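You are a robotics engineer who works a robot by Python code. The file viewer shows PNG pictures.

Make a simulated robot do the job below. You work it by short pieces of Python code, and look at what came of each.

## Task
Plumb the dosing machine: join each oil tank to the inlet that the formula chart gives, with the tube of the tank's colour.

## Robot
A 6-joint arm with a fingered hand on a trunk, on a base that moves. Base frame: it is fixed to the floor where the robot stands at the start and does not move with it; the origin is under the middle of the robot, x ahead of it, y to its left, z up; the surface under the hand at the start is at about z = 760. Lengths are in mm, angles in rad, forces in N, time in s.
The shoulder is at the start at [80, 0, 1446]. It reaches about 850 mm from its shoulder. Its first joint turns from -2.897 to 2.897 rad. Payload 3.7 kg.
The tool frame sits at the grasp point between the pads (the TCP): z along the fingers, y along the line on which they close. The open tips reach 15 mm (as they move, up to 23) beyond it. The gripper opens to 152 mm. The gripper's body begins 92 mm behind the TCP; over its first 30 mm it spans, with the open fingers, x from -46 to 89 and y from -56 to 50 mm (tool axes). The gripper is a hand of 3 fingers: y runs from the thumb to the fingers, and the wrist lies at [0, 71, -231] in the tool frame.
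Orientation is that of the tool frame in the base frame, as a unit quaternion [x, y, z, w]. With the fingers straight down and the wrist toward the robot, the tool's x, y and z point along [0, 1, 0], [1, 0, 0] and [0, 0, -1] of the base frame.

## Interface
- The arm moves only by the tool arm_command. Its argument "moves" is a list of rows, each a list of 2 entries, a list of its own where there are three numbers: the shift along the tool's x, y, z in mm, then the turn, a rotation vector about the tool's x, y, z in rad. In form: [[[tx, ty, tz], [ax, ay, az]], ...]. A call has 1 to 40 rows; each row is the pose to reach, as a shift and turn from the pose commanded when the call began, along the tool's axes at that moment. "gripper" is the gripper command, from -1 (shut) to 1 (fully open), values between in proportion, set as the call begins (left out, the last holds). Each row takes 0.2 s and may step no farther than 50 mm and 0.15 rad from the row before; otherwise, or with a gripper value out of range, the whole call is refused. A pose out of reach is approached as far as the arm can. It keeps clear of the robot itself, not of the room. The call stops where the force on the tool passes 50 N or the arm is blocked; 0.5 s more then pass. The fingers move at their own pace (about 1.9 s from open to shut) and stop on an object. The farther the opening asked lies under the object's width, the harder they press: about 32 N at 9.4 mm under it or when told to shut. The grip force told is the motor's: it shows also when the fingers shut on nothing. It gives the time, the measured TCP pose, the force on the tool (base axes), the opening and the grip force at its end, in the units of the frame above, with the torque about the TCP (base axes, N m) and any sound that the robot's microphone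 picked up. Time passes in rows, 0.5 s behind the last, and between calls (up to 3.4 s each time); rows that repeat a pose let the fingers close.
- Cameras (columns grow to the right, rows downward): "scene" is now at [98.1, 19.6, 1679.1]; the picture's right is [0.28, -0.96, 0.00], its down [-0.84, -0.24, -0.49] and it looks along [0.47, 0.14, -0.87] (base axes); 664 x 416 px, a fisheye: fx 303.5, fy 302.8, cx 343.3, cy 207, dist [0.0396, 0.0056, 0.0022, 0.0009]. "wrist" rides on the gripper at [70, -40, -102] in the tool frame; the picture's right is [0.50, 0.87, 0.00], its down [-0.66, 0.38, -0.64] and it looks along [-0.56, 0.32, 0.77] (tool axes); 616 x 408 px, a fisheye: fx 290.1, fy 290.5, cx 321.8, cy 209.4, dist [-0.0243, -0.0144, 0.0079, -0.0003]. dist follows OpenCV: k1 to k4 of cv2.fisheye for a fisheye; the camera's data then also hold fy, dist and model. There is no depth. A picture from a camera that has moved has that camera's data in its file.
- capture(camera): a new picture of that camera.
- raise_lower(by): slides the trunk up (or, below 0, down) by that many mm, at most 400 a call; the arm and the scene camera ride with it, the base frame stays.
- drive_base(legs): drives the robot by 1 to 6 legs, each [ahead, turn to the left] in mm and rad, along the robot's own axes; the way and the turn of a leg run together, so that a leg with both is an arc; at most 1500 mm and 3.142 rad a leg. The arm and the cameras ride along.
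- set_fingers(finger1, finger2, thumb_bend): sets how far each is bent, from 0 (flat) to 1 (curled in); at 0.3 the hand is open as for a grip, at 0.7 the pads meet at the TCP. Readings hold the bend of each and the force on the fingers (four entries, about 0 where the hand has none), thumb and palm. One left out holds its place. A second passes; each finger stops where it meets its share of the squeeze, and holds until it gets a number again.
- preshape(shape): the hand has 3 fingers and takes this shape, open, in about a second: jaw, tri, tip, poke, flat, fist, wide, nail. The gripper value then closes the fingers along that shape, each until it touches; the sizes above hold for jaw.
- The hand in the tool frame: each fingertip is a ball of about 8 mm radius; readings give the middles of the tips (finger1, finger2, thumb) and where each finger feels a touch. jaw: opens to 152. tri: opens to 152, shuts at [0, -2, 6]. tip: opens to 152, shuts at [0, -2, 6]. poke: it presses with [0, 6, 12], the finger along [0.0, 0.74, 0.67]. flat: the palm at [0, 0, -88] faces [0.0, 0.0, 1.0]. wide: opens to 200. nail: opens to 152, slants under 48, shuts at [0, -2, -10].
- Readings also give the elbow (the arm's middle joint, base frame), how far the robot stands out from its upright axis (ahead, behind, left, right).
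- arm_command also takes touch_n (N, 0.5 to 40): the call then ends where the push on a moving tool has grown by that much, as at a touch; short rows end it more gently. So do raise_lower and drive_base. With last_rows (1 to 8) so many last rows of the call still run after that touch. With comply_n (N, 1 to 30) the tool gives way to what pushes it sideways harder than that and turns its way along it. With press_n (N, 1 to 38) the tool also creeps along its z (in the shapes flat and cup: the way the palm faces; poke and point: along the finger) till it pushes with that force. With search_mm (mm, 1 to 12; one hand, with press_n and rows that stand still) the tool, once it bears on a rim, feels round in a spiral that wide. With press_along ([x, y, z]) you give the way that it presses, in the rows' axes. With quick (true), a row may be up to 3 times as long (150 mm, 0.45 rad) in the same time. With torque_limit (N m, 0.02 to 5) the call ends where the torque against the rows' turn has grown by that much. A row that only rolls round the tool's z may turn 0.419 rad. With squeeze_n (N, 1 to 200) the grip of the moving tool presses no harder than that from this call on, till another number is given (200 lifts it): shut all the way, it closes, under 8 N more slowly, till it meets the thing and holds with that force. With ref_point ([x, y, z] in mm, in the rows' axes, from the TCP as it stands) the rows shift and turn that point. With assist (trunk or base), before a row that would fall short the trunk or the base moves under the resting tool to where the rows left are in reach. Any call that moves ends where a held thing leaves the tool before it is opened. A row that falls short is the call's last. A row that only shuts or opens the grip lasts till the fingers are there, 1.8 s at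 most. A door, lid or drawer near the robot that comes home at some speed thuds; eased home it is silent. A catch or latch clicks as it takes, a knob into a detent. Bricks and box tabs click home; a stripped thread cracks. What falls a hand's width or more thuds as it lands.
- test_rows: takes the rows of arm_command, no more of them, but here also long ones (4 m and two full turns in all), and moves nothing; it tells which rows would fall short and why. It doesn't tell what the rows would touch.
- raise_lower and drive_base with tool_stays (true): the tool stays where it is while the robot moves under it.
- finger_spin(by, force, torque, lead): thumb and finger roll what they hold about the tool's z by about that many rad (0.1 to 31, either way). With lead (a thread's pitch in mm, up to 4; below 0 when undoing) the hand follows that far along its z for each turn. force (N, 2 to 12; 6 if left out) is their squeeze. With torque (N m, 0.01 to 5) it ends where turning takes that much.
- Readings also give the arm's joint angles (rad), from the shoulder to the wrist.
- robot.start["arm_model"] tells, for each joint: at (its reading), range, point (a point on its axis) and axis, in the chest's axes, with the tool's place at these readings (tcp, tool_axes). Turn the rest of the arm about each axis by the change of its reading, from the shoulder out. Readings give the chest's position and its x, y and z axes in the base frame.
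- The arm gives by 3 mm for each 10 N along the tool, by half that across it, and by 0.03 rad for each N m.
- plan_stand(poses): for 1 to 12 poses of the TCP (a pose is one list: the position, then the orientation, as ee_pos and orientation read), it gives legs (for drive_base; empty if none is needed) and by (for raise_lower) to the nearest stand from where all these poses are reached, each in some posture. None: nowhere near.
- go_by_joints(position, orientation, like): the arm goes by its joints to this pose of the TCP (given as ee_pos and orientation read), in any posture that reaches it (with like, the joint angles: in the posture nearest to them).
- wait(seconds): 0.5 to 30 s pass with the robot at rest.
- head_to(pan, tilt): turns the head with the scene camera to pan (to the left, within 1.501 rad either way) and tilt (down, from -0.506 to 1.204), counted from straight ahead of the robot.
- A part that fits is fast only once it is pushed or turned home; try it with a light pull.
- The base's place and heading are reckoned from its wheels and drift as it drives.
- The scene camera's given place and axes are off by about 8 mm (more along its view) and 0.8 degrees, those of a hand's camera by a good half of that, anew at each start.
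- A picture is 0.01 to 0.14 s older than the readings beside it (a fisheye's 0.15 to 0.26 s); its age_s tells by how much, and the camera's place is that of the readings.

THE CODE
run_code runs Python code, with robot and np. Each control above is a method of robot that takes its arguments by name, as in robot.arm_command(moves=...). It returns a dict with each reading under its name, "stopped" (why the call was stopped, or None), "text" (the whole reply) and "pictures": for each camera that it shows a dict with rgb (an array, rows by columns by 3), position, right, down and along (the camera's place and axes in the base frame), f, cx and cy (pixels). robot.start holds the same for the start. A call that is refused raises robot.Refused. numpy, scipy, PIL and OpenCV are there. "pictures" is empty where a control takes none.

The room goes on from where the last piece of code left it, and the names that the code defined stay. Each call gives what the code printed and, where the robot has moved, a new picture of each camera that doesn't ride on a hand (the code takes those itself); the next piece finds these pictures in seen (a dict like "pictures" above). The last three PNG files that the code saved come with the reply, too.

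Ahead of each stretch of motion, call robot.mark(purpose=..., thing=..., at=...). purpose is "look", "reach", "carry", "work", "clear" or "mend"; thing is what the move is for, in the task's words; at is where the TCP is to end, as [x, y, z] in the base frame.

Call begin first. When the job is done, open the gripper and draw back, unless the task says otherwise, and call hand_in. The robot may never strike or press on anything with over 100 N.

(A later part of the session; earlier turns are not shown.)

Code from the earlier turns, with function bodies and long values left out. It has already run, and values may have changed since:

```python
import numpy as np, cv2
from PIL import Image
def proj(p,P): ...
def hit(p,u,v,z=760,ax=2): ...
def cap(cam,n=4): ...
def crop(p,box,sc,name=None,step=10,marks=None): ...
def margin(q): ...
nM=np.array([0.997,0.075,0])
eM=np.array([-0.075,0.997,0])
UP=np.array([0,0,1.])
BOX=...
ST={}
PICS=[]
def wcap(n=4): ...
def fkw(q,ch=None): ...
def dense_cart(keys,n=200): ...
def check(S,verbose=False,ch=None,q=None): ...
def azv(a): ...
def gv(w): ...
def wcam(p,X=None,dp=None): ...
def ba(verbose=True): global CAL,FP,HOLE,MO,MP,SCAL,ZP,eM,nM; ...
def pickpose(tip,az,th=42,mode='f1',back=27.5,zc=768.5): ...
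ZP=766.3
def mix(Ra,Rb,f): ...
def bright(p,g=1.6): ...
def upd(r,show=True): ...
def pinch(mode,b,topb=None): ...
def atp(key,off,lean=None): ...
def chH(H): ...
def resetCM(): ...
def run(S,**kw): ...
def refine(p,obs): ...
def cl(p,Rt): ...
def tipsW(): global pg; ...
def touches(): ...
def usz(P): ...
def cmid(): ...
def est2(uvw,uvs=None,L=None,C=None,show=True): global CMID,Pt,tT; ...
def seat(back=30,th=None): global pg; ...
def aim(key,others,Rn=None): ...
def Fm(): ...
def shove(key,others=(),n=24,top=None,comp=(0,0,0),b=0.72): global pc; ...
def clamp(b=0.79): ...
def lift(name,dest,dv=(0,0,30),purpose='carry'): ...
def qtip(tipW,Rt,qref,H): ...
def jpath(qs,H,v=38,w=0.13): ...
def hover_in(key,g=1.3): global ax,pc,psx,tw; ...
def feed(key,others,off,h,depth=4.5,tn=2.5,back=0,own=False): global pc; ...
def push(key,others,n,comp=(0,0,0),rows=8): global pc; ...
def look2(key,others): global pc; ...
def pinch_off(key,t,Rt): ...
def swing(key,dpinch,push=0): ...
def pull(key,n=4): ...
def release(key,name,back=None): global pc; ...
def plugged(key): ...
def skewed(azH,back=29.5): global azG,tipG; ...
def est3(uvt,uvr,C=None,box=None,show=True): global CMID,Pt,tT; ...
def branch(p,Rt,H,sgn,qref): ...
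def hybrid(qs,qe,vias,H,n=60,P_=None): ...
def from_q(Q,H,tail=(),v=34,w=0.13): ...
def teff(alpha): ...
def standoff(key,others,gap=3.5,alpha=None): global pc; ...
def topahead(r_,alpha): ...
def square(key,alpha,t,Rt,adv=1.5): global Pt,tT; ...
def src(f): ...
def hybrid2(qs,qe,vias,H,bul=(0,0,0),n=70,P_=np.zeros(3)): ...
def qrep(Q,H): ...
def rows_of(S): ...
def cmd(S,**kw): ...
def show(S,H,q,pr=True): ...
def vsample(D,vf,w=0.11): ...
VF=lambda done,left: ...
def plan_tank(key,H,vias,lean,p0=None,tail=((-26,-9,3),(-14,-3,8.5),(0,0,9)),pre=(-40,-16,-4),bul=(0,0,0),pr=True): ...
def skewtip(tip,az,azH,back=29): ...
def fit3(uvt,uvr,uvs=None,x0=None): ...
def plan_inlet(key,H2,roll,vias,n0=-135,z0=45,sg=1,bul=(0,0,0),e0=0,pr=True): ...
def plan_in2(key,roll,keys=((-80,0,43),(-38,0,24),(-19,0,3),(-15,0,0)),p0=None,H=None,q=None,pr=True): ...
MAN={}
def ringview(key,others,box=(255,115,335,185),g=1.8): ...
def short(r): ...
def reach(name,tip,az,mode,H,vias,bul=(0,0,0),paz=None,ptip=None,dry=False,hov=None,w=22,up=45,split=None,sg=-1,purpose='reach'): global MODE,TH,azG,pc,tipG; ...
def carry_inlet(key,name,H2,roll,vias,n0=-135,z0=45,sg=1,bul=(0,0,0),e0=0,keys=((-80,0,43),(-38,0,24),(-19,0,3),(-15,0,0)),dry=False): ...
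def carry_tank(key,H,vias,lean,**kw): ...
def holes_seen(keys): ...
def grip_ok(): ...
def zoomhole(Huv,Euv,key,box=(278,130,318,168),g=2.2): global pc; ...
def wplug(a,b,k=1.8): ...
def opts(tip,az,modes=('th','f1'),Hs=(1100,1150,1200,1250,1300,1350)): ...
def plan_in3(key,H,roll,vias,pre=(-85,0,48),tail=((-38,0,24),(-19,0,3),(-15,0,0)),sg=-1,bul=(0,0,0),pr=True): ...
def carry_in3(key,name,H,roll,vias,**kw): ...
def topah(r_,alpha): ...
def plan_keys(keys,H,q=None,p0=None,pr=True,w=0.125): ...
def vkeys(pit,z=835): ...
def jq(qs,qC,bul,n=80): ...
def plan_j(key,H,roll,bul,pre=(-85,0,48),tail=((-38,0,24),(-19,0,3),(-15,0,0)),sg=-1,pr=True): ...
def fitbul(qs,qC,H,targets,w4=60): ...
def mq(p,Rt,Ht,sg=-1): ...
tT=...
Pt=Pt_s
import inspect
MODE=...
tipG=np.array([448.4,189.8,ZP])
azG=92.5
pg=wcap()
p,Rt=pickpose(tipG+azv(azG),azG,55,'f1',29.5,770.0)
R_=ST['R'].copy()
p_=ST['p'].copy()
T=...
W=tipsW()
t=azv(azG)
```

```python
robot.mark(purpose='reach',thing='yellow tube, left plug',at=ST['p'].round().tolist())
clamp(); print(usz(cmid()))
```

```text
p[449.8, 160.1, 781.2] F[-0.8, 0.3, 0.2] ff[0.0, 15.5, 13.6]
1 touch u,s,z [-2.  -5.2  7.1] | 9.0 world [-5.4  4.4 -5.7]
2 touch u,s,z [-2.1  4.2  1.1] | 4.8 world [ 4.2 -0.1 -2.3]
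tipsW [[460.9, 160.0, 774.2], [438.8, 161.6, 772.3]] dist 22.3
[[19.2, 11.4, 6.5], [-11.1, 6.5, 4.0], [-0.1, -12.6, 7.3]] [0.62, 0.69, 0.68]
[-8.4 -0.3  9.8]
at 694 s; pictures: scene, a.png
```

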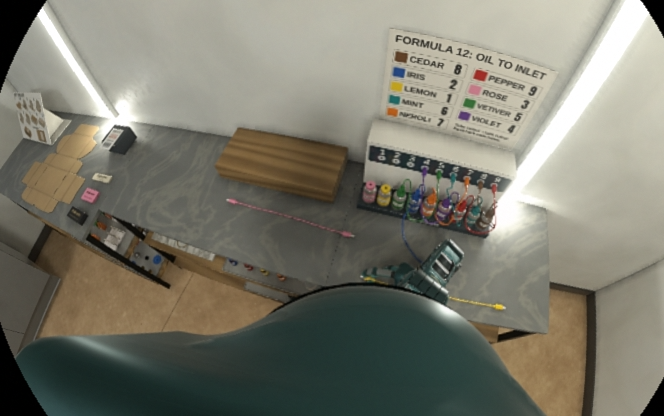

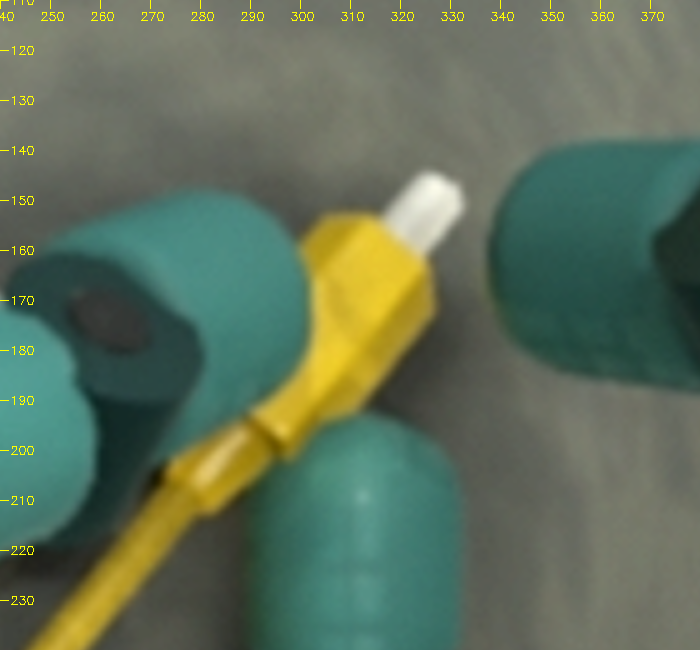

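```python
lift('yellow tube to the yellow tank',HOLE['yellow']+[0,0,35],(20,0,28)); print(ST['q'])
```

```text
p[471.4, 161.6, 808.6] F[-0.3, -0.7, -0.8] ff[0.0, 15.3, 13.5]
1 touch u,s,z [-3.1 -4.7  6.4] | 8.5 world [-4.8  3.3 -6.2]
2 touch u,s,z [-2.2  4.4  1.5] | 5.1 world [ 4.4  0.2 -2.7]
[[19.2, 11.4, 6.5], [-11.1, 6.5, 4.0], [-0.1, -12.6, 7.3]]
[ 0.422  0.44   0.     0.693  0.202 -1.901 -1.236]
at 695 s; pictures: scene, a.png
```

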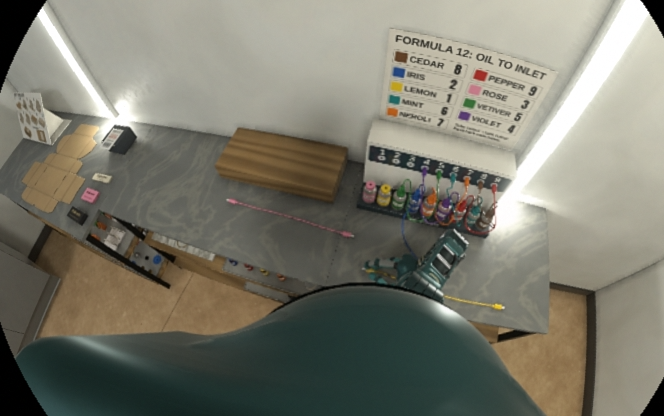

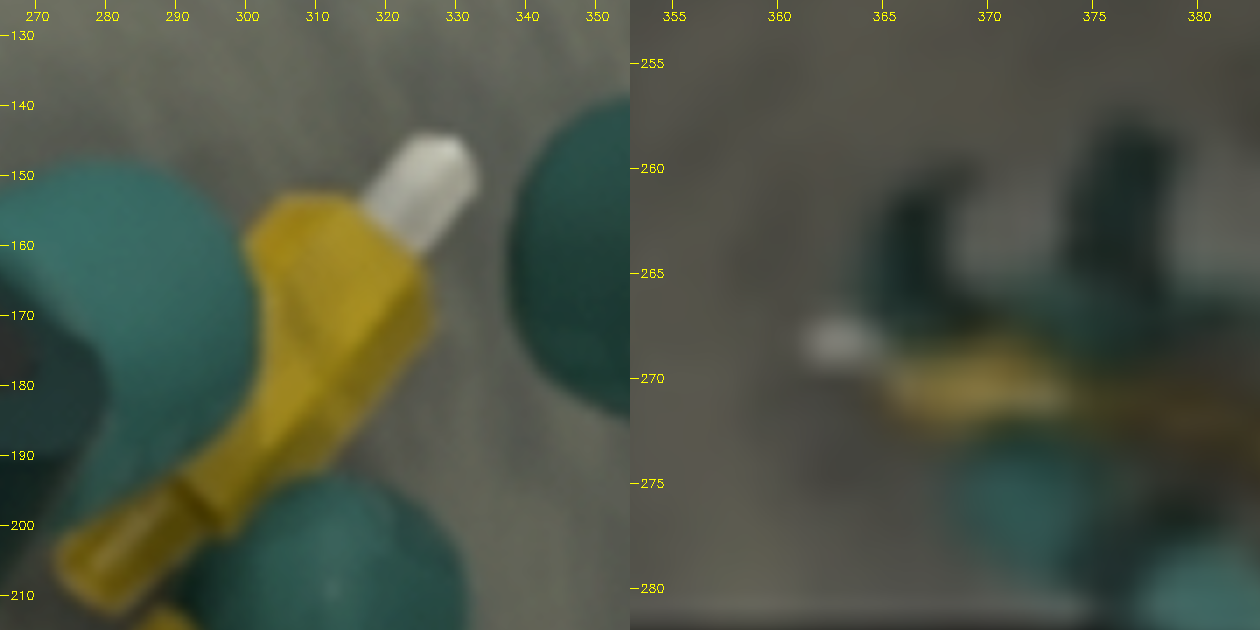

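```python
est2((326,151),(362.8,268.3),show=False)
est3((326,151),(277.5,207.5))
```

```text
L plane 153.9 L tri 152.4 res [-2.9 -5.   0.6 -0.9] | tip [ 9.3 -0.4 30.8] C [-9.   0.   9.6] alpha 40.8 side -0.9 ahead 28.1
tip [ 8.9  0.5 32.7] C [-9.   0.   9.6] alpha 38.5 side 1.5 ahead 29.2 L 155.0 res [ 0.   0.   0.2  0.1 -0.4  0.4  0.1]
at 695 s; pictures: a.png
```

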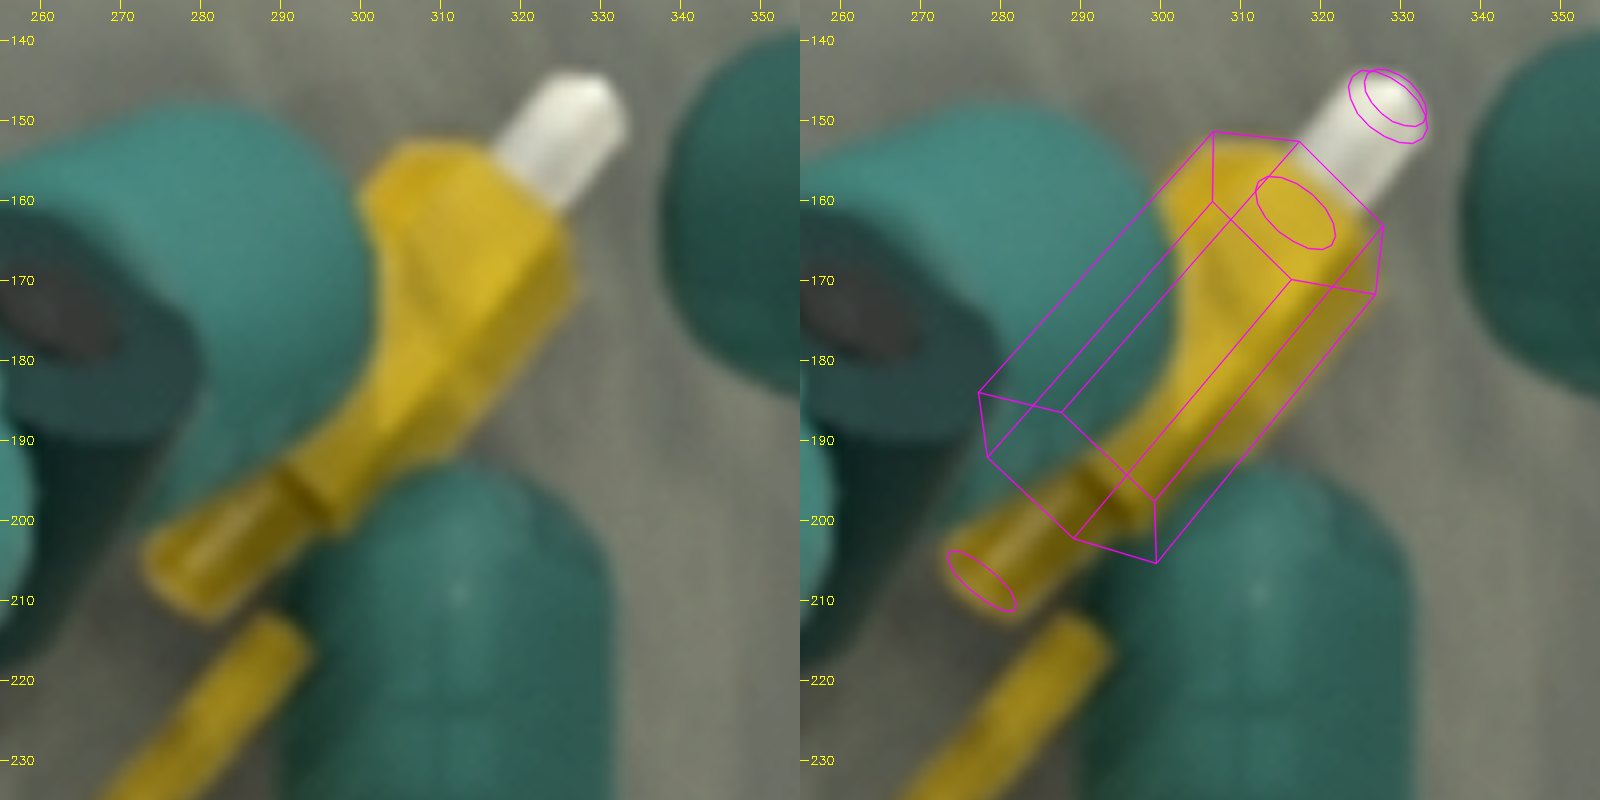

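```python
pq=wcap(4); Image.fromarray(crop(bright(pq,1.6),(170,120,390,330),5)).save('a.png')
psx=cap('scene',6); Image.fromarray(crop(psx,(340,230,520,330),7,None,20)).save('b.png')
```

```text
at 695 s; pictures: a.png, b.png
```

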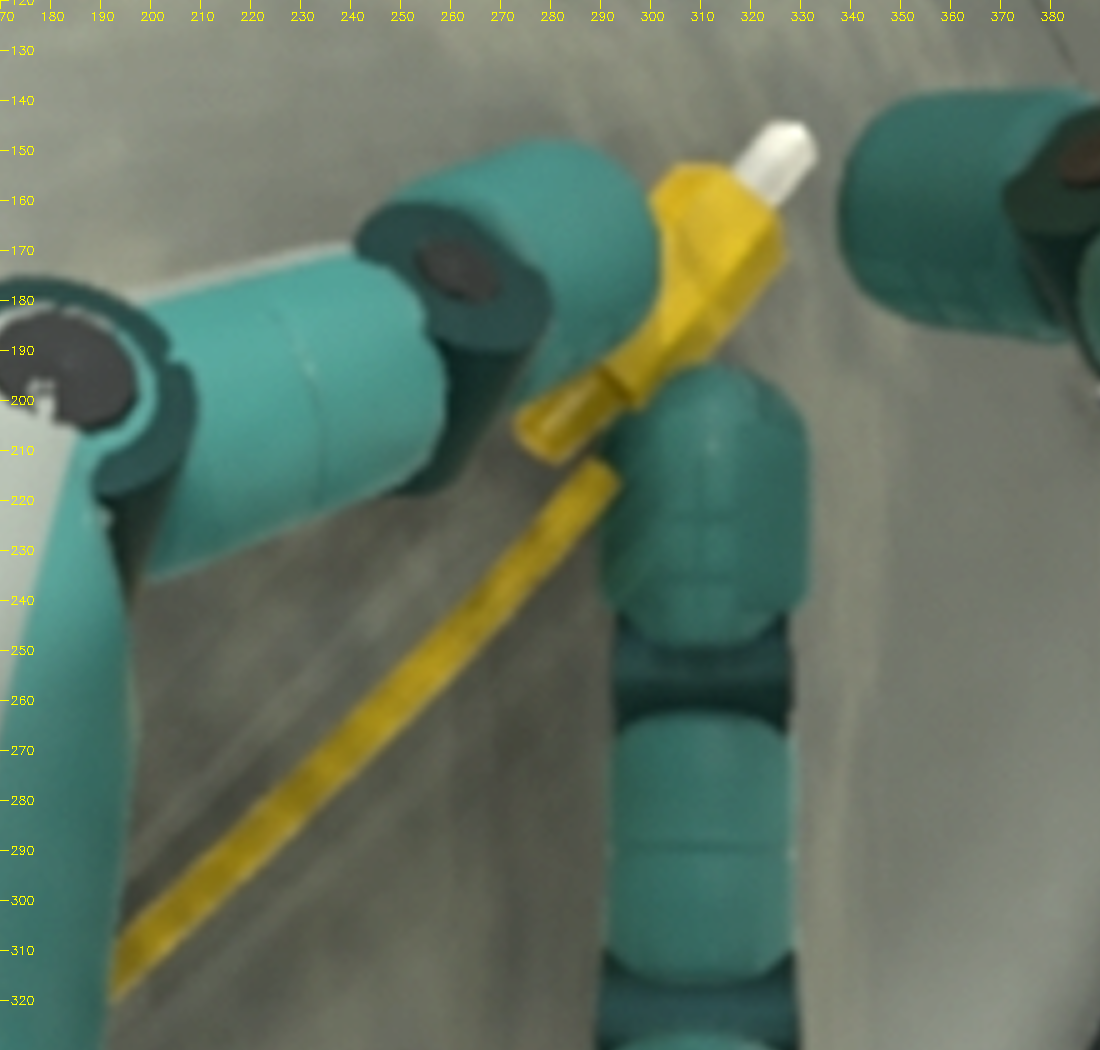

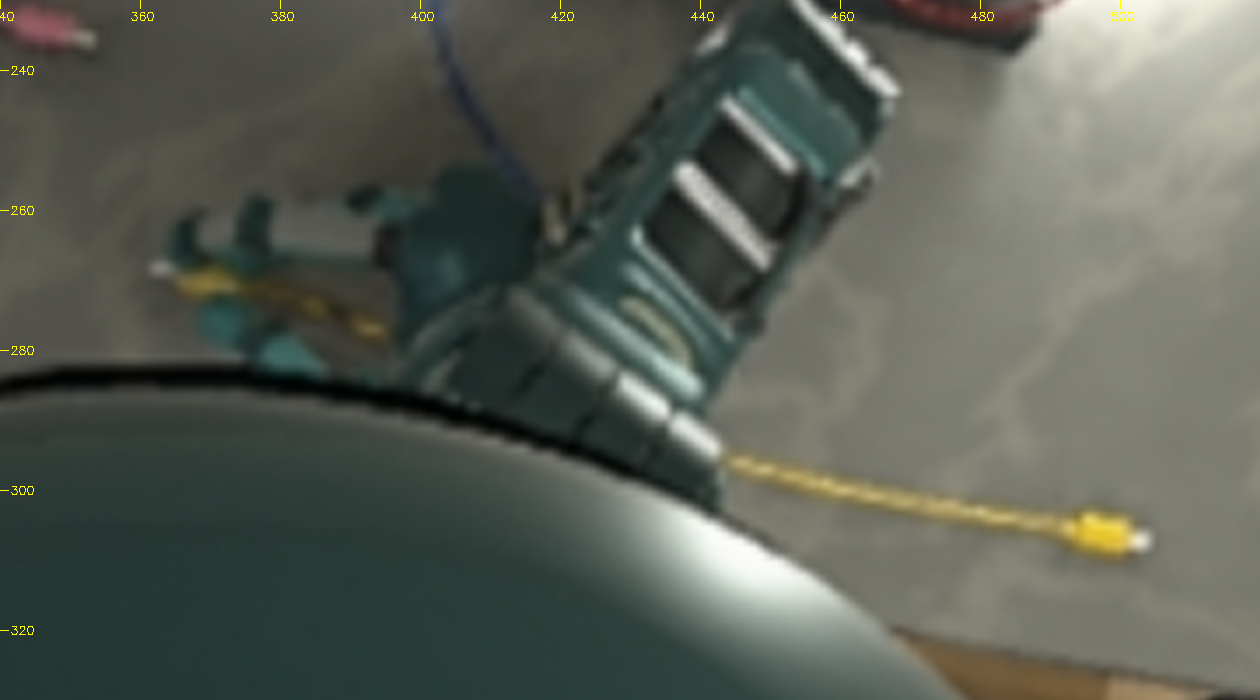

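```python
c=wcam(pq)
for P in ([451,148.5,766],[451,148.5,763],[455,100,763],[459,60,763]): print(P,proj(c,np.array(P,float)).round(1))
E=ST['p']+ST['R']@(Pt-41.5*tT); print('relief end',E,proj(c,E),[proj(c,E+np.array(v,float)).round(1) for v in([0,0,-5],[5,0,0],[-5,0,0],[-4,0,-5],[0,-5,0])])
print(hit(c,289,215,763) if True else '')
# earlier pictures right after a lift
L=[(i,p['tp'].round().tolist()) for i,p in enumerate(PICS) if 795<p['tp'][2]<830]; print(len(PICS),L)
```

```text
[451, 148.5, 766] [220.1 181.1]
[451, 148.5, 763] [217.7 181.2]
[455, 100, 763] [162.5 255.5]
[459, 60, 763] [123.9 319.6]
relief end [471.267 152.026 794.562] [277.012 206.472] [array([271. , 205.9]), array([282.7, 213.7]), array([271.1, 198.9]), array([266.3, 200.1]), array([270.8, 214.1])]
[499.709 170.016 763.   ]
243 [(3, [669.0, -287.0, 829.0]), (6, [677.0, -287.0, 810.0]), (7, [677.0, -288.0, 810.0]), (8, [677.0, -288.0, 810.0]), (13, [676.0, -285.0, 809.0]), (14, [676.0, -285.0, 809.0]), (31, [483.0, -326.0, 801.0]), (32, [473.0, -344.0, 812.0]), (37, [612.0, -280.0, 799.0]), (39, [589.0, -292.0, 812.0]), (42, [589.0, -294.0, 812.0]), (53, [593.0, 292.0, 808.0]), (57, [621.0, 278.0, 811.0]), (58, [621.0, 278.0, 811.0]), (63, [628.0, 270.0, 807.0]), (74, [628.0, 253.0, 808.0]), (90, [581.0, -310.0, 801.0]), (94, [577.0, -307.0, 825.0]), (95, [578.0, -319.0, 810.0]), (98, [562.0, -311.0, 812.0]), (112, [556.0, 463.0, 809.0]), (115, [580.0, 463.0, 813.0]), (126, [600.0, -28.0, 800.0]), (129, [606.0, -45.0, 812.0]), (137, [532.0, 402.0, 802.0]), (140, [523.0, 402.0, 815.0]), (148, [596.0, -142.0, 802.0]), (151, [597.0, -152.0, 817.0]), (164, [612.0, -254.0, 802.0]), (167, [622.0, -232.0, 814.0]), (179, [444.0, 498.0, 802.0]), (182, [446.0, 506.0, 812.0]), (194, [551.0, 352.0, 802.0]), (197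, [527.0, 350.0, 814.0]), (204, [580.0, 153.0, 802.0]), (207, [565.0, 141.0, 813.0]), (216, [508.0, 10.0, 800.0]), (219, [500.0, 19.0, 813.0]), (220, [500.0, 19.0, 813.0]), (229, [434.0, 142.0, 802.0]), (241, [471.0, 162.0, 809.0]), (242, [471.0, 162.0, 809.0])]
at 695 s; pictures: none, as the robot has not moved
```

```python
ims=[crop(bright(PICS[i],1.6),(235,140,345,260),3) for i in (115,129,140,151,167,182,197,207,219,242)]
Image.fromarray(np.vstack([np.hstack(ims[:5]),np.hstack(ims[5:])])).save('a.png')
print(pq.get('age_s'))
```

```text
0.233
at 695 s; pictures: a.png
```

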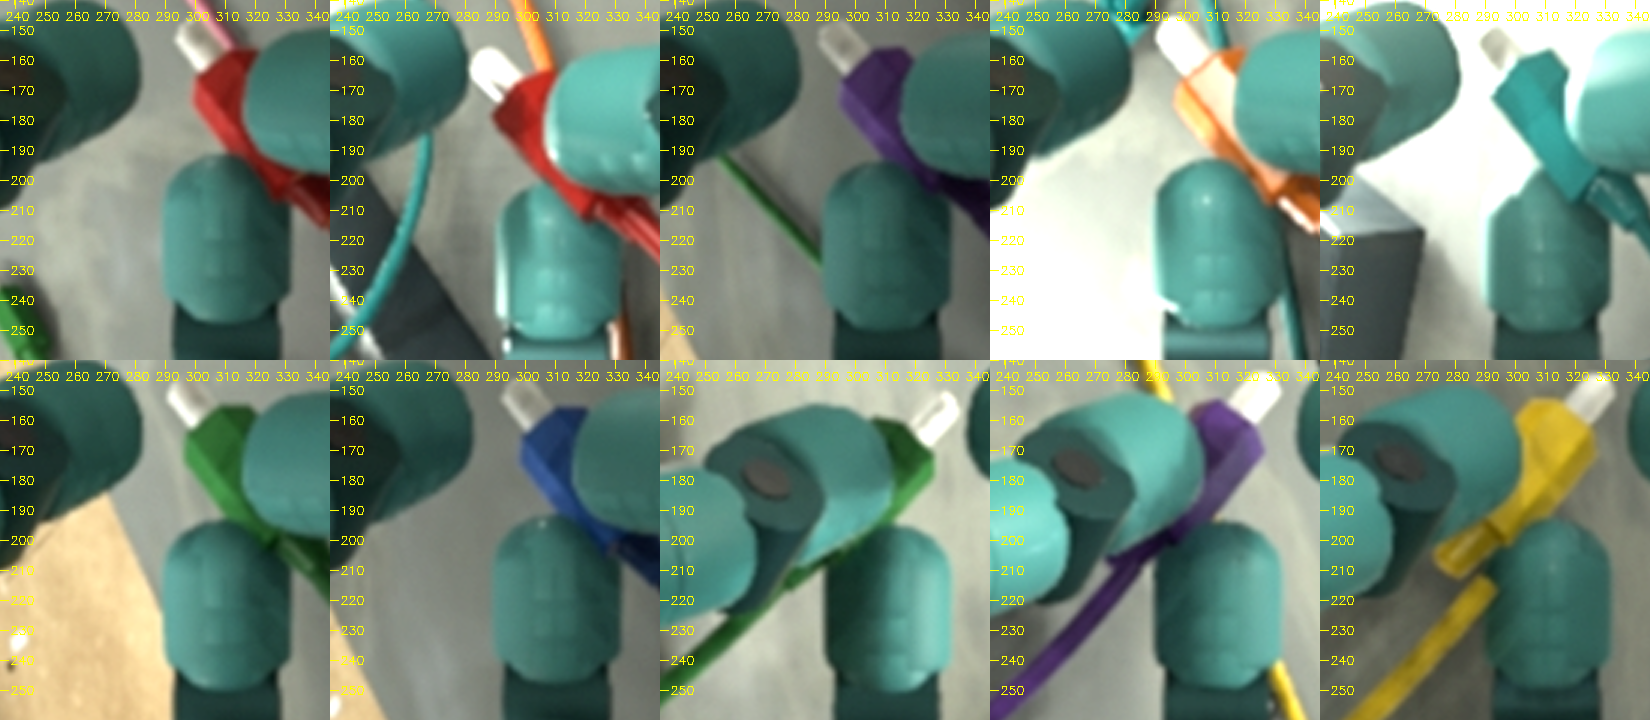

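```python
print(HOLE['yellow'],ST['p']+ST['R']@Pt, BOX.keys())
for H_ in (1408,1380,1350):
  for lean in (150,160,170):
    p_,R_=atp('yellow',(0,0,9),lean); q_=branch(p_,R_,H_,-1,None); p2,R2=atp('yellow',(0,0,-9),lean); q2=branch(p2,R2,H_,-1,None)
    print(H_,lean,q_,None if q_ is None else round(margin(q_),2),None if q2 is None else round(margin(q2),2),cl(p2,R2))
```

```text
[706.942 205.434 872.069] [470.475 193.444 797.045] dict_keys(['table', 'body', 'plate', 'tanks', 'caps', 'wood', 'wall', 'p_orange', 'p_mint', 'p_brown', 'p_8', 'p_red', 'p_9', 'p_violet', 'p_7', 'p_6', 'p_green', 'p_blue', 'p_5', 'p_4'])
1408 150 [-0.424  0.592  0.     0.821 -1.161 -1.625 -0.77 ] 0.38 0.42 {'caps': (16.0, 0), 'p_green': (18.3, 10), 'tanks': (24.7, 0)}
1408 160 [-0.403  0.45   0.     1.074 -1.178 -1.488 -0.948] 0.52 0.55 {'p_green': (13.6, 10), 'caps': (19.6, 0), 'tanks': (26.8, 0)}
1408 170 [-0.364  0.342  0.     1.25  -1.156 -1.319 -1.096] 0.69 0.72 {'p_green': (9.4, 10), 'caps': (22.2, 0), 'tanks': (28.4, 0)}
1380 150 [-0.424  0.563  0.     0.984 -1.171 -1.678 -0.893] 0.33 0.36 {'caps': (16.0, 0), 'p_green': (18.3, 10), 'tanks': (24.7, 0)}
1380 160 [-0.403  0.438  0.     1.202 -1.172 -1.533 -1.055] 0.47 0.5 {'p_green': (13.6, 10), 'caps': (19.6, 0), 'tanks': (26.8, 0)}
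1380 170 [-0.364  0.337  0.     1.365 -1.133 -1.364 -1.198] 0.64 0.67 {'p_green': (9.4, 10), 'caps': (22.2, 0), 'tanks': (28.4, 0)}
1350 150 [-0.424  0.552  0.     1.118 -1.186 -1.725 -1.008] 0.28 0.31 {'caps': (16.0, 0), 'p_green': (18.3, 10), 'tanks': (24.7, 0)}
1350 160 [-0.403  0.437  0.     1.317 -1.17  -1.577 -1.16 ] 0.43 0.46 {'p_green': (13.6, 10), 'caps': (19.6, 0), 'tanks': (26.8, 0)}
1350 170 [-0.364  0.342  0.     1.471 -1.114 -1.412 -1.3  ] 0.6 0.62 {'p_green': (9.4, 10), 'caps': (22.2, 0), 'tanks': (28.4, 0)}
at 695 s; pictures: none, as the robot has not moved
```

```python
S=plan_tank('yellow',1408,[(530,192,850),(610,195,880)],160)
```

```text
(np.float64(2.01), np.float64(-0.08), np.float64(20.0))
rows 28 margin 0.06 clear 20.3 dq 0.22 q end [-0.403  0.45   0.     1.074 -1.178 -1.488 -0.948]
[473. 193. 802.] 93 -3 | [478. 192. 807.] 96 -1 | [484. 192. 814.] 100 2 | [492. 192. 822.] 105 6 | [501. 192. 830.] 110 9 | [509. 192. 837.] 115 13 | [518. 192. 843.] 120 17 | [528. 192. 849.] 125 21 | [537. 192. 854.] 130 25 | [548. 192. 860.] 135 29 | [559. 193. 865.] 141 33 | [570. 194. 870.] 146 37 | [582. 194. 875.] 152 41 | [594. 195. 878.] 159 44 | [607. 195. 880.] 166 48 | [620. 195. 880.] 174 51 | [633. 193. 878.] -177 54 | [647. 191. 875.] -168 56 | [662. 187. 871.] -158 59 | [670. 187. 868.] -153 63 | [673. 189. 867.] -153 70 | [675. 190. 868.] -153 76 | [678. 192. 869.] -153 82 | [681. 194. 872.] -153 89 | [688. 198. 879.] -127 90 | [696. 202. 881.] -127 90 | [702. 204. 881.] -127 90 | [707. 205. 881.] -127 90 |
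at 695 s; pictures: none, as the robot has not moved
```

```python
check(S,True,ch=chH(1408),q=ST['q']); resetCM()
print(robot.test_rows(moves=rows_of(S))['text'][:600])
```

```text
0 [476. 161. 814.] [ 0.397  0.501  0.     0.598  0.175 -1.894 -1.231] 0.11 39
1 [482. 161. 820.] [ 0.361  0.574  0.     0.495  0.136 -1.882 -1.224] 0.12 45
2 [491. 162. 829.] [ 0.31   0.656  0.     0.389  0.08  -1.866 -1.214] 0.14 53
3 [502. 164. 838.] [ 0.25   0.737  0.     0.296  0.012 -1.847 -1.201] 0.16 64
4 [512. 166. 848.] [ 0.191  0.791  0.     0.256 -0.057 -1.845 -1.19 ] 0.16 74
5 [523. 168. 857.] [ 0.135  0.801  0.     0.308 -0.127 -1.887 -1.187] 0.12 81
6 [533. 171. 865.] [ 0.08   0.81   0.     0.354 -0.201 -1.917 -1.191] 0.09 76
7 [544. 174. 872.] [ 0.027  0.819  0.     0.391 -0.276 -1.936 -1.2  ] 0.07 76
8 [554. 177. 879.] [-0.025  0.827  0.     0.422 -0.353 -1.945 -1.212] 0.06 66
9 [565. 180. 886.] [-0.075  0.834  0.     0.45  -0.432 -1.948 -1.227] 0.06 61
10 [575. 184. 893.] [-0.123  0.839  0.     0.475 -0.511 -1.943 -1.244] 0.06 58
11 [586. 187. 900.] [-0.17   0.842  0.     0.495 -0.59  -1.931 -1.261] 0.08 57
12 [598. 191. 905.] [-0.214  0.843  0.     0.51  -0.669 -1.909 -1.275] 0.1 58
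13 [609. 194. 909.] [-0.255  0.842  0.     0.518 -0.746 -1.878 -1.285] 0.13 56
14 [620. 198. 911.] [-0.293  0.839  0.     0.516 -0.822 -1.837 -1.286] 0.17 52
15 [631. 200. 911.] [-0.327  0.833  0.     0.505 -0.896 -1.787 -1.277] 0.22 46
16 [642. 201. 910.] [-0.356  0.827  0.     0.485 -0.972 -1.729 -1.256] 0.28 39
17 [654. 201. 907.] [-0.379  0.82   0.     0.451 -1.05  -1.663 -1.219] 0.34 33
18 [666. 200. 902.] [-0.397  0.816  0.     0.396 -1.133 -1.591 -1.155] 0.36 25
19 [671. 199. 899.] [-0.403  0.698  0.     0.616 -1.17  -1.587 -1.183] 0.42 21
20 [670. 199. 900.] [-0.404  0.586  0.     0.835 -1.17  -1.587 -1.18 ] 0.42 23
21 [670. 199. 900.] [-0.404  0.502  0.     0.982 -1.17  -1.569 -1.137] 0.44 25
22 [670. 199. 901.] [-0.405  0.431  0.     1.093 -1.171 -1.542 -1.073] 0.46 27
23 [669. 199. 904.] [-0.405  0.368  0.     1.183 -1.175 -1.511 -0.996] 0.5 29
24 [675. 203. 910.] [-0.408  0.377  0.     1.187 -1.175 -1.508 -0.983] 0.5 28
25 [683. 207. 912.] [-0.408  0.408  0.     1.144 -1.176 -1.503 -0.971] 0.5 24
26 [690. 209. 912.] [-0.405  0.432  0.     1.105 -1.177 -1.495 -0.959] 0.51 22
27 [695. 211. 912.] [-0.403  0.45   0.     1.074 -1.178 -1.488 -0.948] 0.52 20
rows 28 margin 0.06 clear 20.3 dq 0.22 q end [-0.403  0.45   0.     1.074 -1.178 -1.488 -0.948]
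every row is in reach
fingertips at the last pose, as now bent (base frame): [[680.0, 214.0, 894.0], [705.0, 216.0, 914.0], [699.0, 195.0, 912.0]]
at 695 s; pictures: scene
```

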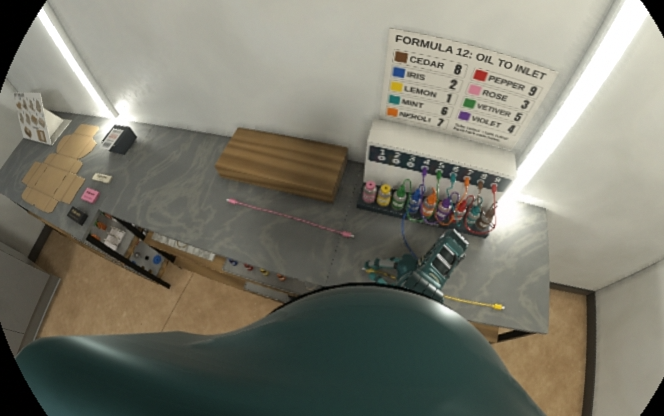

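```python
H=1408; qs=ST['q'].copy(); pC,RC=atp('yellow',(-42,-12,-2),160); qC=branch(pC,RC,H,-1,None); print(qs,qC,pC+RC@Pt)
def plan_tj(key,H,lean,bul,pre=(-42,-12,-2),tail=((-27,-7,4),(-14,-3,8.5),(0,0,9)),pr=True):
    qs=ST['q'].copy(); pC,RC=atp(key,pre,lean); qC=branch(pC,RC,H,-1,None); Q=jq(qs,qC,bul); print(qrep(Q,H))
    D=[fkw(q,chH(H)) for q in Q]; D+=dense_cart([D[-1]]+[atp(key,o,lean) for o in tail],60)[1:]
    S=vsample(D,VF); ok=show(S,H,qs,pr); return S if ok else None
S=plan_tj('yellow',H,160,np.zeros(7))
b=fitbul(qs,qC,H,[(0.25,np.array([520,192,825.])),(0.5,np.array([572,192,848.])),(0.75,np.array([622,192,862.]))]); print(np.round(b,2))
S=plan_tj('yellow',H,160,b)
```

```text
[ 0.422  0.44   0.     0.693  0.202 -1.901 -1.236] [-0.414  0.301  0.     1.271 -1.175 -1.517 -0.988] [666.117 189.899 870.069]
(np.float64(1.98), np.float64(0.11), np.float64(6.0))
rows 24 margin 0.12 clear 6.0 dq 0.08 q end [-0.403  0.45   0.     1.074 -1.178 -1.488 -0.948]
[469. 191. 792.] 93 -1 | [468. 188. 782.] 96 3 | [468. 182. 771.] 99 8 | [470. 175. 761.] 103 13 | [474. 168. 753.] 106 18 | [481. 161. 747.] 110 23 | [489. 154. 743.] 113 29 | [500. 147. 742.] 116 34 | [512. 142. 743.] 119 39 | [526. 137. 746.] 122 44 | [541. 135. 751.] 126 49 | [557. 134. 759.] 129 55 | [574. 135. 769.] 132 60 | [592. 139. 781.] 135 65 | [609. 145. 796.] 138 70 | [625. 153. 813.] 140 75 | [641. 164. 832.] 143 81 | [655. 177. 852.] 146 86 | [665. 189. 868.] 148 90 | [678. 195. 875.] 27 90 | [688. 199. 879.] -127 90 | [696. 202. 881.] -127 90 | [702. 204. 881.] -127 90 | [707. 205. 881.] -127 90 | 
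[-0.12 -0.23  0.    0.71  0.01 -0.06  0.  ]
(np.float64(2.0), np.float64(0.11), np.float64(31.0))
rows 25 margin 0.11 clear 20.3 dq 0.12 q end [-0.403  0.45   0.     1.074 -1.178 -1.488 -0.948]
[473. 193. 796.] 93 -2 | [477. 193. 793.] 95 1 | [482. 192. 790.] 97 4 | [489. 192. 787.] 99 8 | [498. 192. 787.] 101 13 | [507. 192. 789.] 103 18 | [516. 193. 793.] 104 22 | [526. 193. 799.] 105 27 | [536. 193. 808.] 105 32 | [546. 194. 817.] 105 37 | [557. 194. 828.] 104 42 | [568. 194. 840.] 103 47 | [580. 193. 852.] 101 52 | [592. 192. 863.] 98 57 | [605. 191. 871.] 95 62 | [619. 190. 877.] 92 68 | [632. 189. 879.] 89 73 | [645. 189. 878.] 86 79 | [656. 189. 875.] 84 85 | [666. 190. 870.] 27 90 | [679. 196. 876.] 27 90 | [689. 200. 880.] -127 90 | [697. 202. 881.] -127 90 | [702. 204. 881.] -127 90 | [707. 205. 881.] -127 90 |
at 695 s; pictures: none, as the robot has not moved
```

```python
zt=np.array([(p+Rt@Pt)[2] for p,Rt in S]); zw=zt.copy(); n_=17
zw[:n_]=np.maximum(zt[:n_],np.interp(np.arange(n_),[0,4,8,12,16],[799,810,828,858,876]))
S3=[(p+[0,0,a-b_],Rt) for (p,Rt),a,b_ in zip(S,zw,zt)]
if show(S3,1408,ST['q']):
    robot.mark(purpose='carry',thing='yellow tube to the yellow tank',at=S3[-1][0].round().tolist())
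    resetCM(); r=run(S3); touches(); print(np.linalg.norm(ST['p']-S3[-1][0]),ST['q'],ST['ch']); hover_in('yellow')
```

```text
rows 25 margin 0.03 clear 20.3 dq 0.12 q end [-0.403  0.45   0.     1.074 -1.178 -1.488 -0.948]
[473. 193. 799.] 93 -2 | [477. 193. 802.] 95 1 | [482. 192. 804.] 97 4 | [489. 192. 807.] 99 8 | [498. 192. 810.] 101 13 | [507. 192. 814.] 103 18 | [516. 193. 819.] 104 22 | [526. 193. 824.] 105 27 | [536. 193. 828.] 105 32 | [546. 194. 836.] 105 37 | [557. 194. 843.] 104 42 | [568. 194. 850.] 103 47 | [580. 193. 858.] 101 52 | [592. 192. 863.] 98 57 | [605. 191. 871.] 95 62 | [619. 190. 877.] 92 68 | [632. 189. 879.] 89 73 | [645. 189. 878.] 86 79 | [656. 189. 875.] 84 85 | [666. 190. 870.] 27 90 | [679. 196. 876.] 27 90 | [689. 200. 880.] -127 90 | [697. 202. 881.] -127 90 | [702. 204. 881.] -127 90 | [707. 205. 881.] -127 90 | 
p[694.2, 207.8, 913.4] F[-0.1, 0.0, 0.1] ff[0.1, 15.5, 13.6]
1 touch u,s,z [-2.5 -5.4  6.6] | 8.9 world [ 3.7 -7.3 -3.5]
2 touch u,s,z [-1.7  4.   1.1] | 4.5 world [3.4 3.  0.1]
3.0485955536317806 [-0.4    0.445  0.     1.087 -1.18  -1.491 -0.953] [  86.3  128.8 1407.7]
tip-hole n,e,z [-0.8 -2.2 10.5] axis n,e,z [ 0. -0. -1.]
at 700 s; pictures: scene, a.png, b.png
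```

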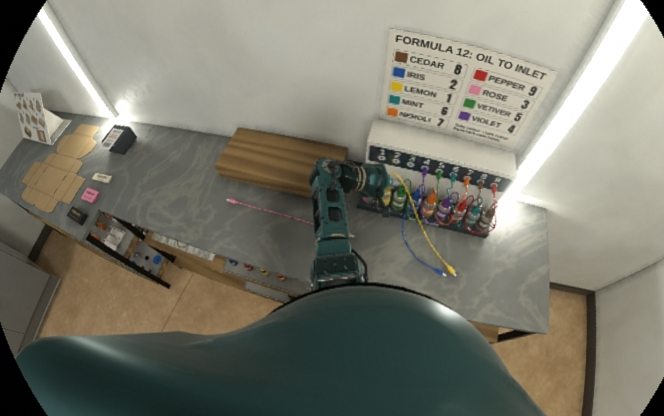

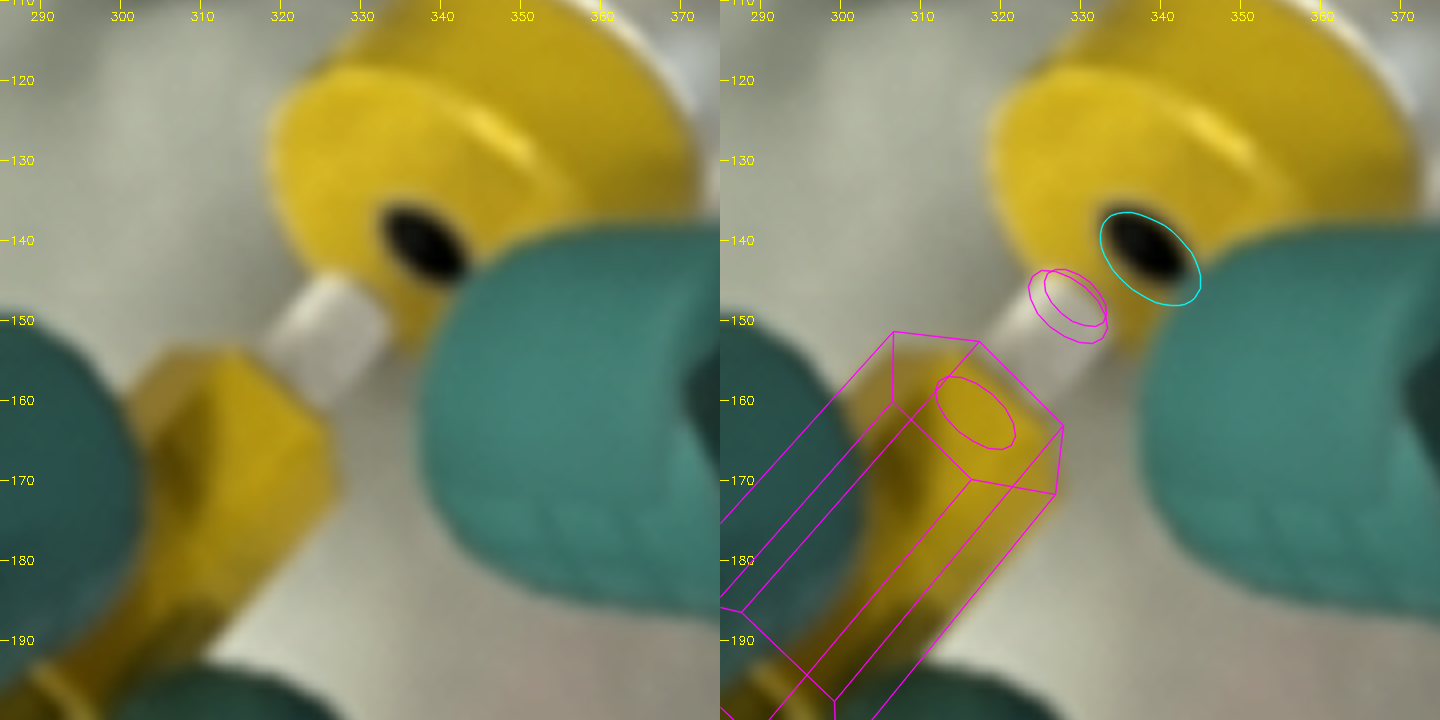

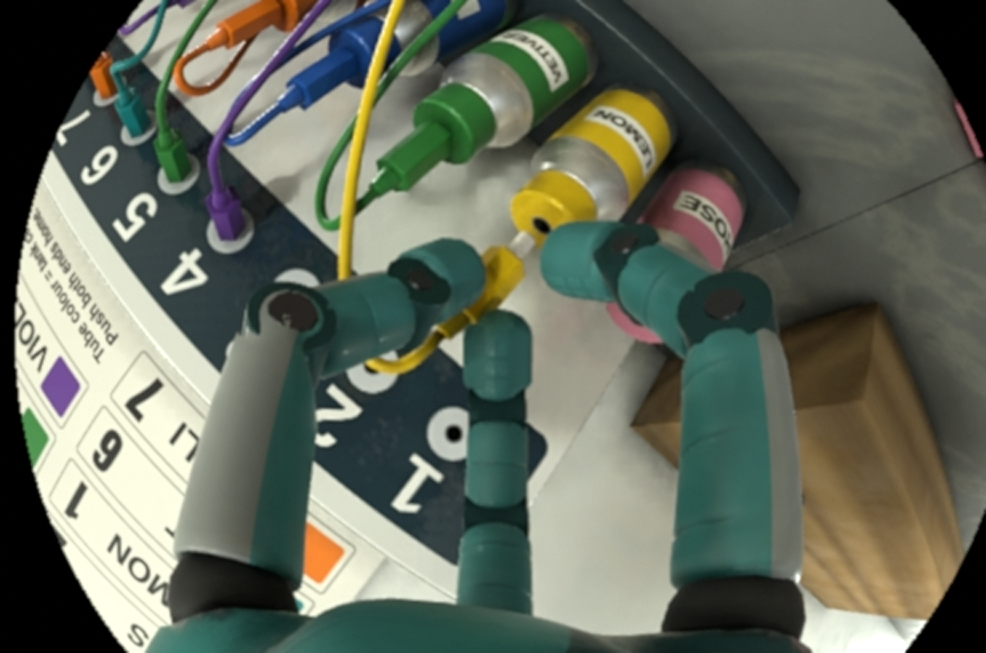

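```python
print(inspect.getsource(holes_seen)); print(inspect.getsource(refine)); print(MAN)
O=[1,'yellow']; t,Rt,h,off=aim('yellow',O)
MAN['yellow']=(338.2,140.6); t,Rt,h,off=aim('yellow',O); MAN.pop('yellow')
```

```text
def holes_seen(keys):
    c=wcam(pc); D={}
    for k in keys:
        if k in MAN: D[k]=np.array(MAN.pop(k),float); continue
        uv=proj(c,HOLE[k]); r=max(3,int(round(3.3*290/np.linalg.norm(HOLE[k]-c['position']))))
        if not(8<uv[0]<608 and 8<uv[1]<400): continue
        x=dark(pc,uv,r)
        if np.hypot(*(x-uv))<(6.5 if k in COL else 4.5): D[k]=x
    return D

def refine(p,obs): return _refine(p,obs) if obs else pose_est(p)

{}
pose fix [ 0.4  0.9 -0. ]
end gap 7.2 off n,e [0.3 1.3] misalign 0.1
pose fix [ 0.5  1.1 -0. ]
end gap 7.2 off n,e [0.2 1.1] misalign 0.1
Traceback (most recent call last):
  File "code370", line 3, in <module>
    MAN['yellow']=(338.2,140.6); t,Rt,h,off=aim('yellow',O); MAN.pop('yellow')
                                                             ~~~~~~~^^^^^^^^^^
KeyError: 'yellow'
at 700 s; pictures: none, as the robot has not moved
```

```python
robot.mark(purpose='work',thing='yellow tube into the yellow tank',at=(ST['p']+off-UP*(h+12)).round().tolist())
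O=[1]; t,Rt,h,off=feed('yellow',O,off,h)
```

```text
p[693.6, 208.0, 903.1] F[0.5, 0.7, 1.1] ff[0.0, 15.8, 13.7]
1 touch u,s,z [-2.3 -5.   6.7] | 8.7 world [ 3.7 -6.9 -3.6]
2 touch u,s,z [-2.6  4.3  0.6] | 5.0 world [3.8 3.1 1.1]
pose fix [-0.2  0.8  0.6]
end gap -2.7 off n,e [0.9 0.9] misalign 0.3
at 703 s; pictures: scene, a.png
```

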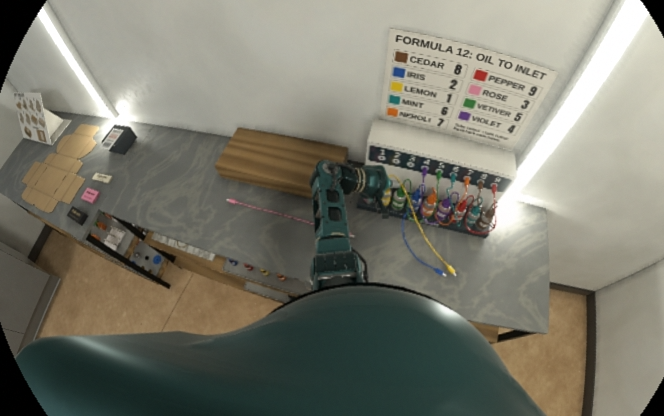

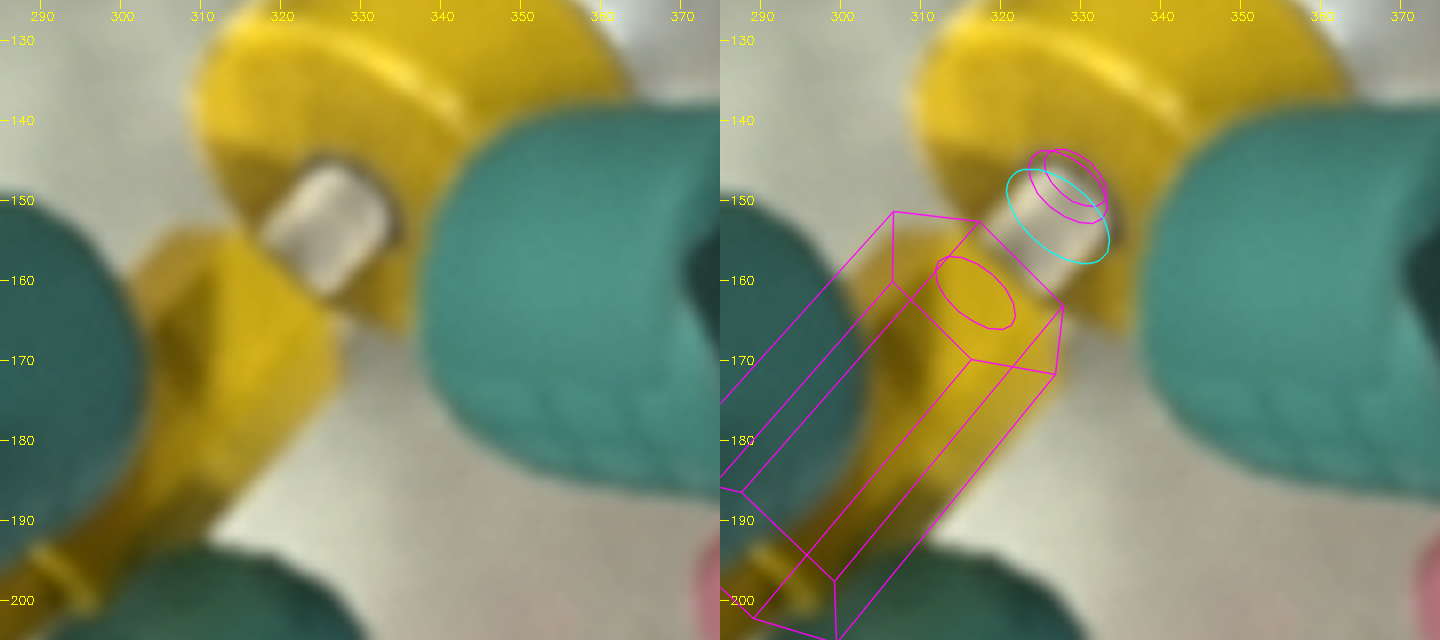

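```python
r=push('yellow',O,9,comp=-nM*0.7+eM*0.7)
```

```text
p[693.8, 210.8, 898.6] F[0.2, -0.3, 6.8] ff[0.0, 14.8, 13.4]
1 touch u,s,z [-3.1 -4.3  7. ] | 8.8 world [ 4.7 -6.6 -3.4]
2 touch u,s,z [-2.   4.9  1.4] | 5.5 world [4.1 3.6 0.1]
moved n,e,z [ 0.4  2.8 -4.5] F [ 0.2 -0.3  6.8]
pose fix [-0.1  0.3  0.2]
end gap -8.4 off n,e [ 0.6 -0.8] misalign 0.7
at 705 s; pictures: scene, a.png
```

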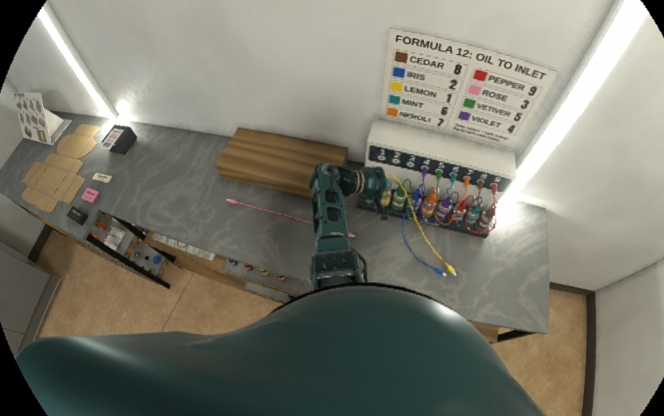

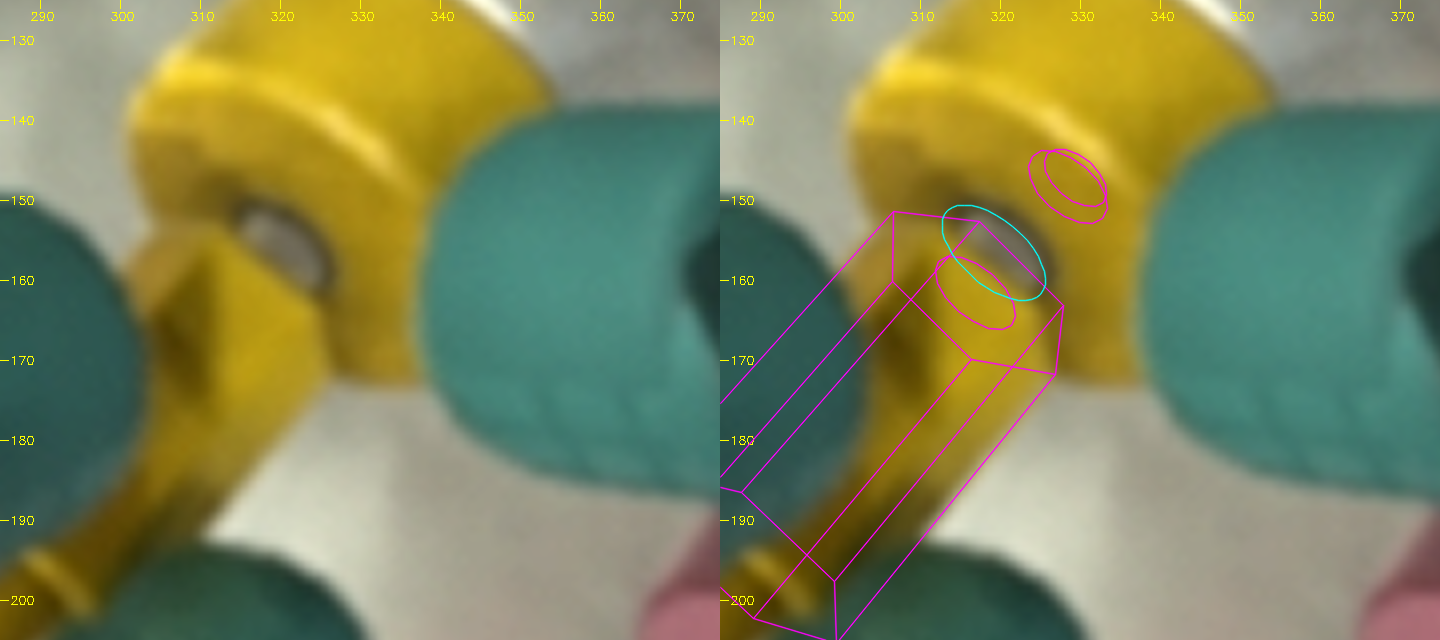

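```python
pinch(MODE,0.83); r=push('yellow',O,17,comp=-nM*1.2-eM*0.3)
```

```text
p[691.3, 209.9, 897.0] F[-1.8, -1.9, 6.0] ff[0.0, 18.9, 17.7]
p[692.8, 208.5, 889.3] F[-1.5, -2.3, 15.3] ff[0.0, 18.2, 19.6] HEARD snap
1 touch u,s,z [-2.2 -4.2  4.2] | 6.3 world [ 2.5 -5.5 -1.7]
2 touch u,s,z [-2.5  3.6  4.4] | 6.2 world [ 5.7  1.6 -1.9]
moved n,e,z [ 1.4 -1.5 -7.7] F [-1.7 -2.2 15.3]
pose fix [-0.3  1.   0.9]
end gap -15.3 off n,e [2.1 0.8] misalign 1.2
at 707 s; pictures: scene, a.png
```

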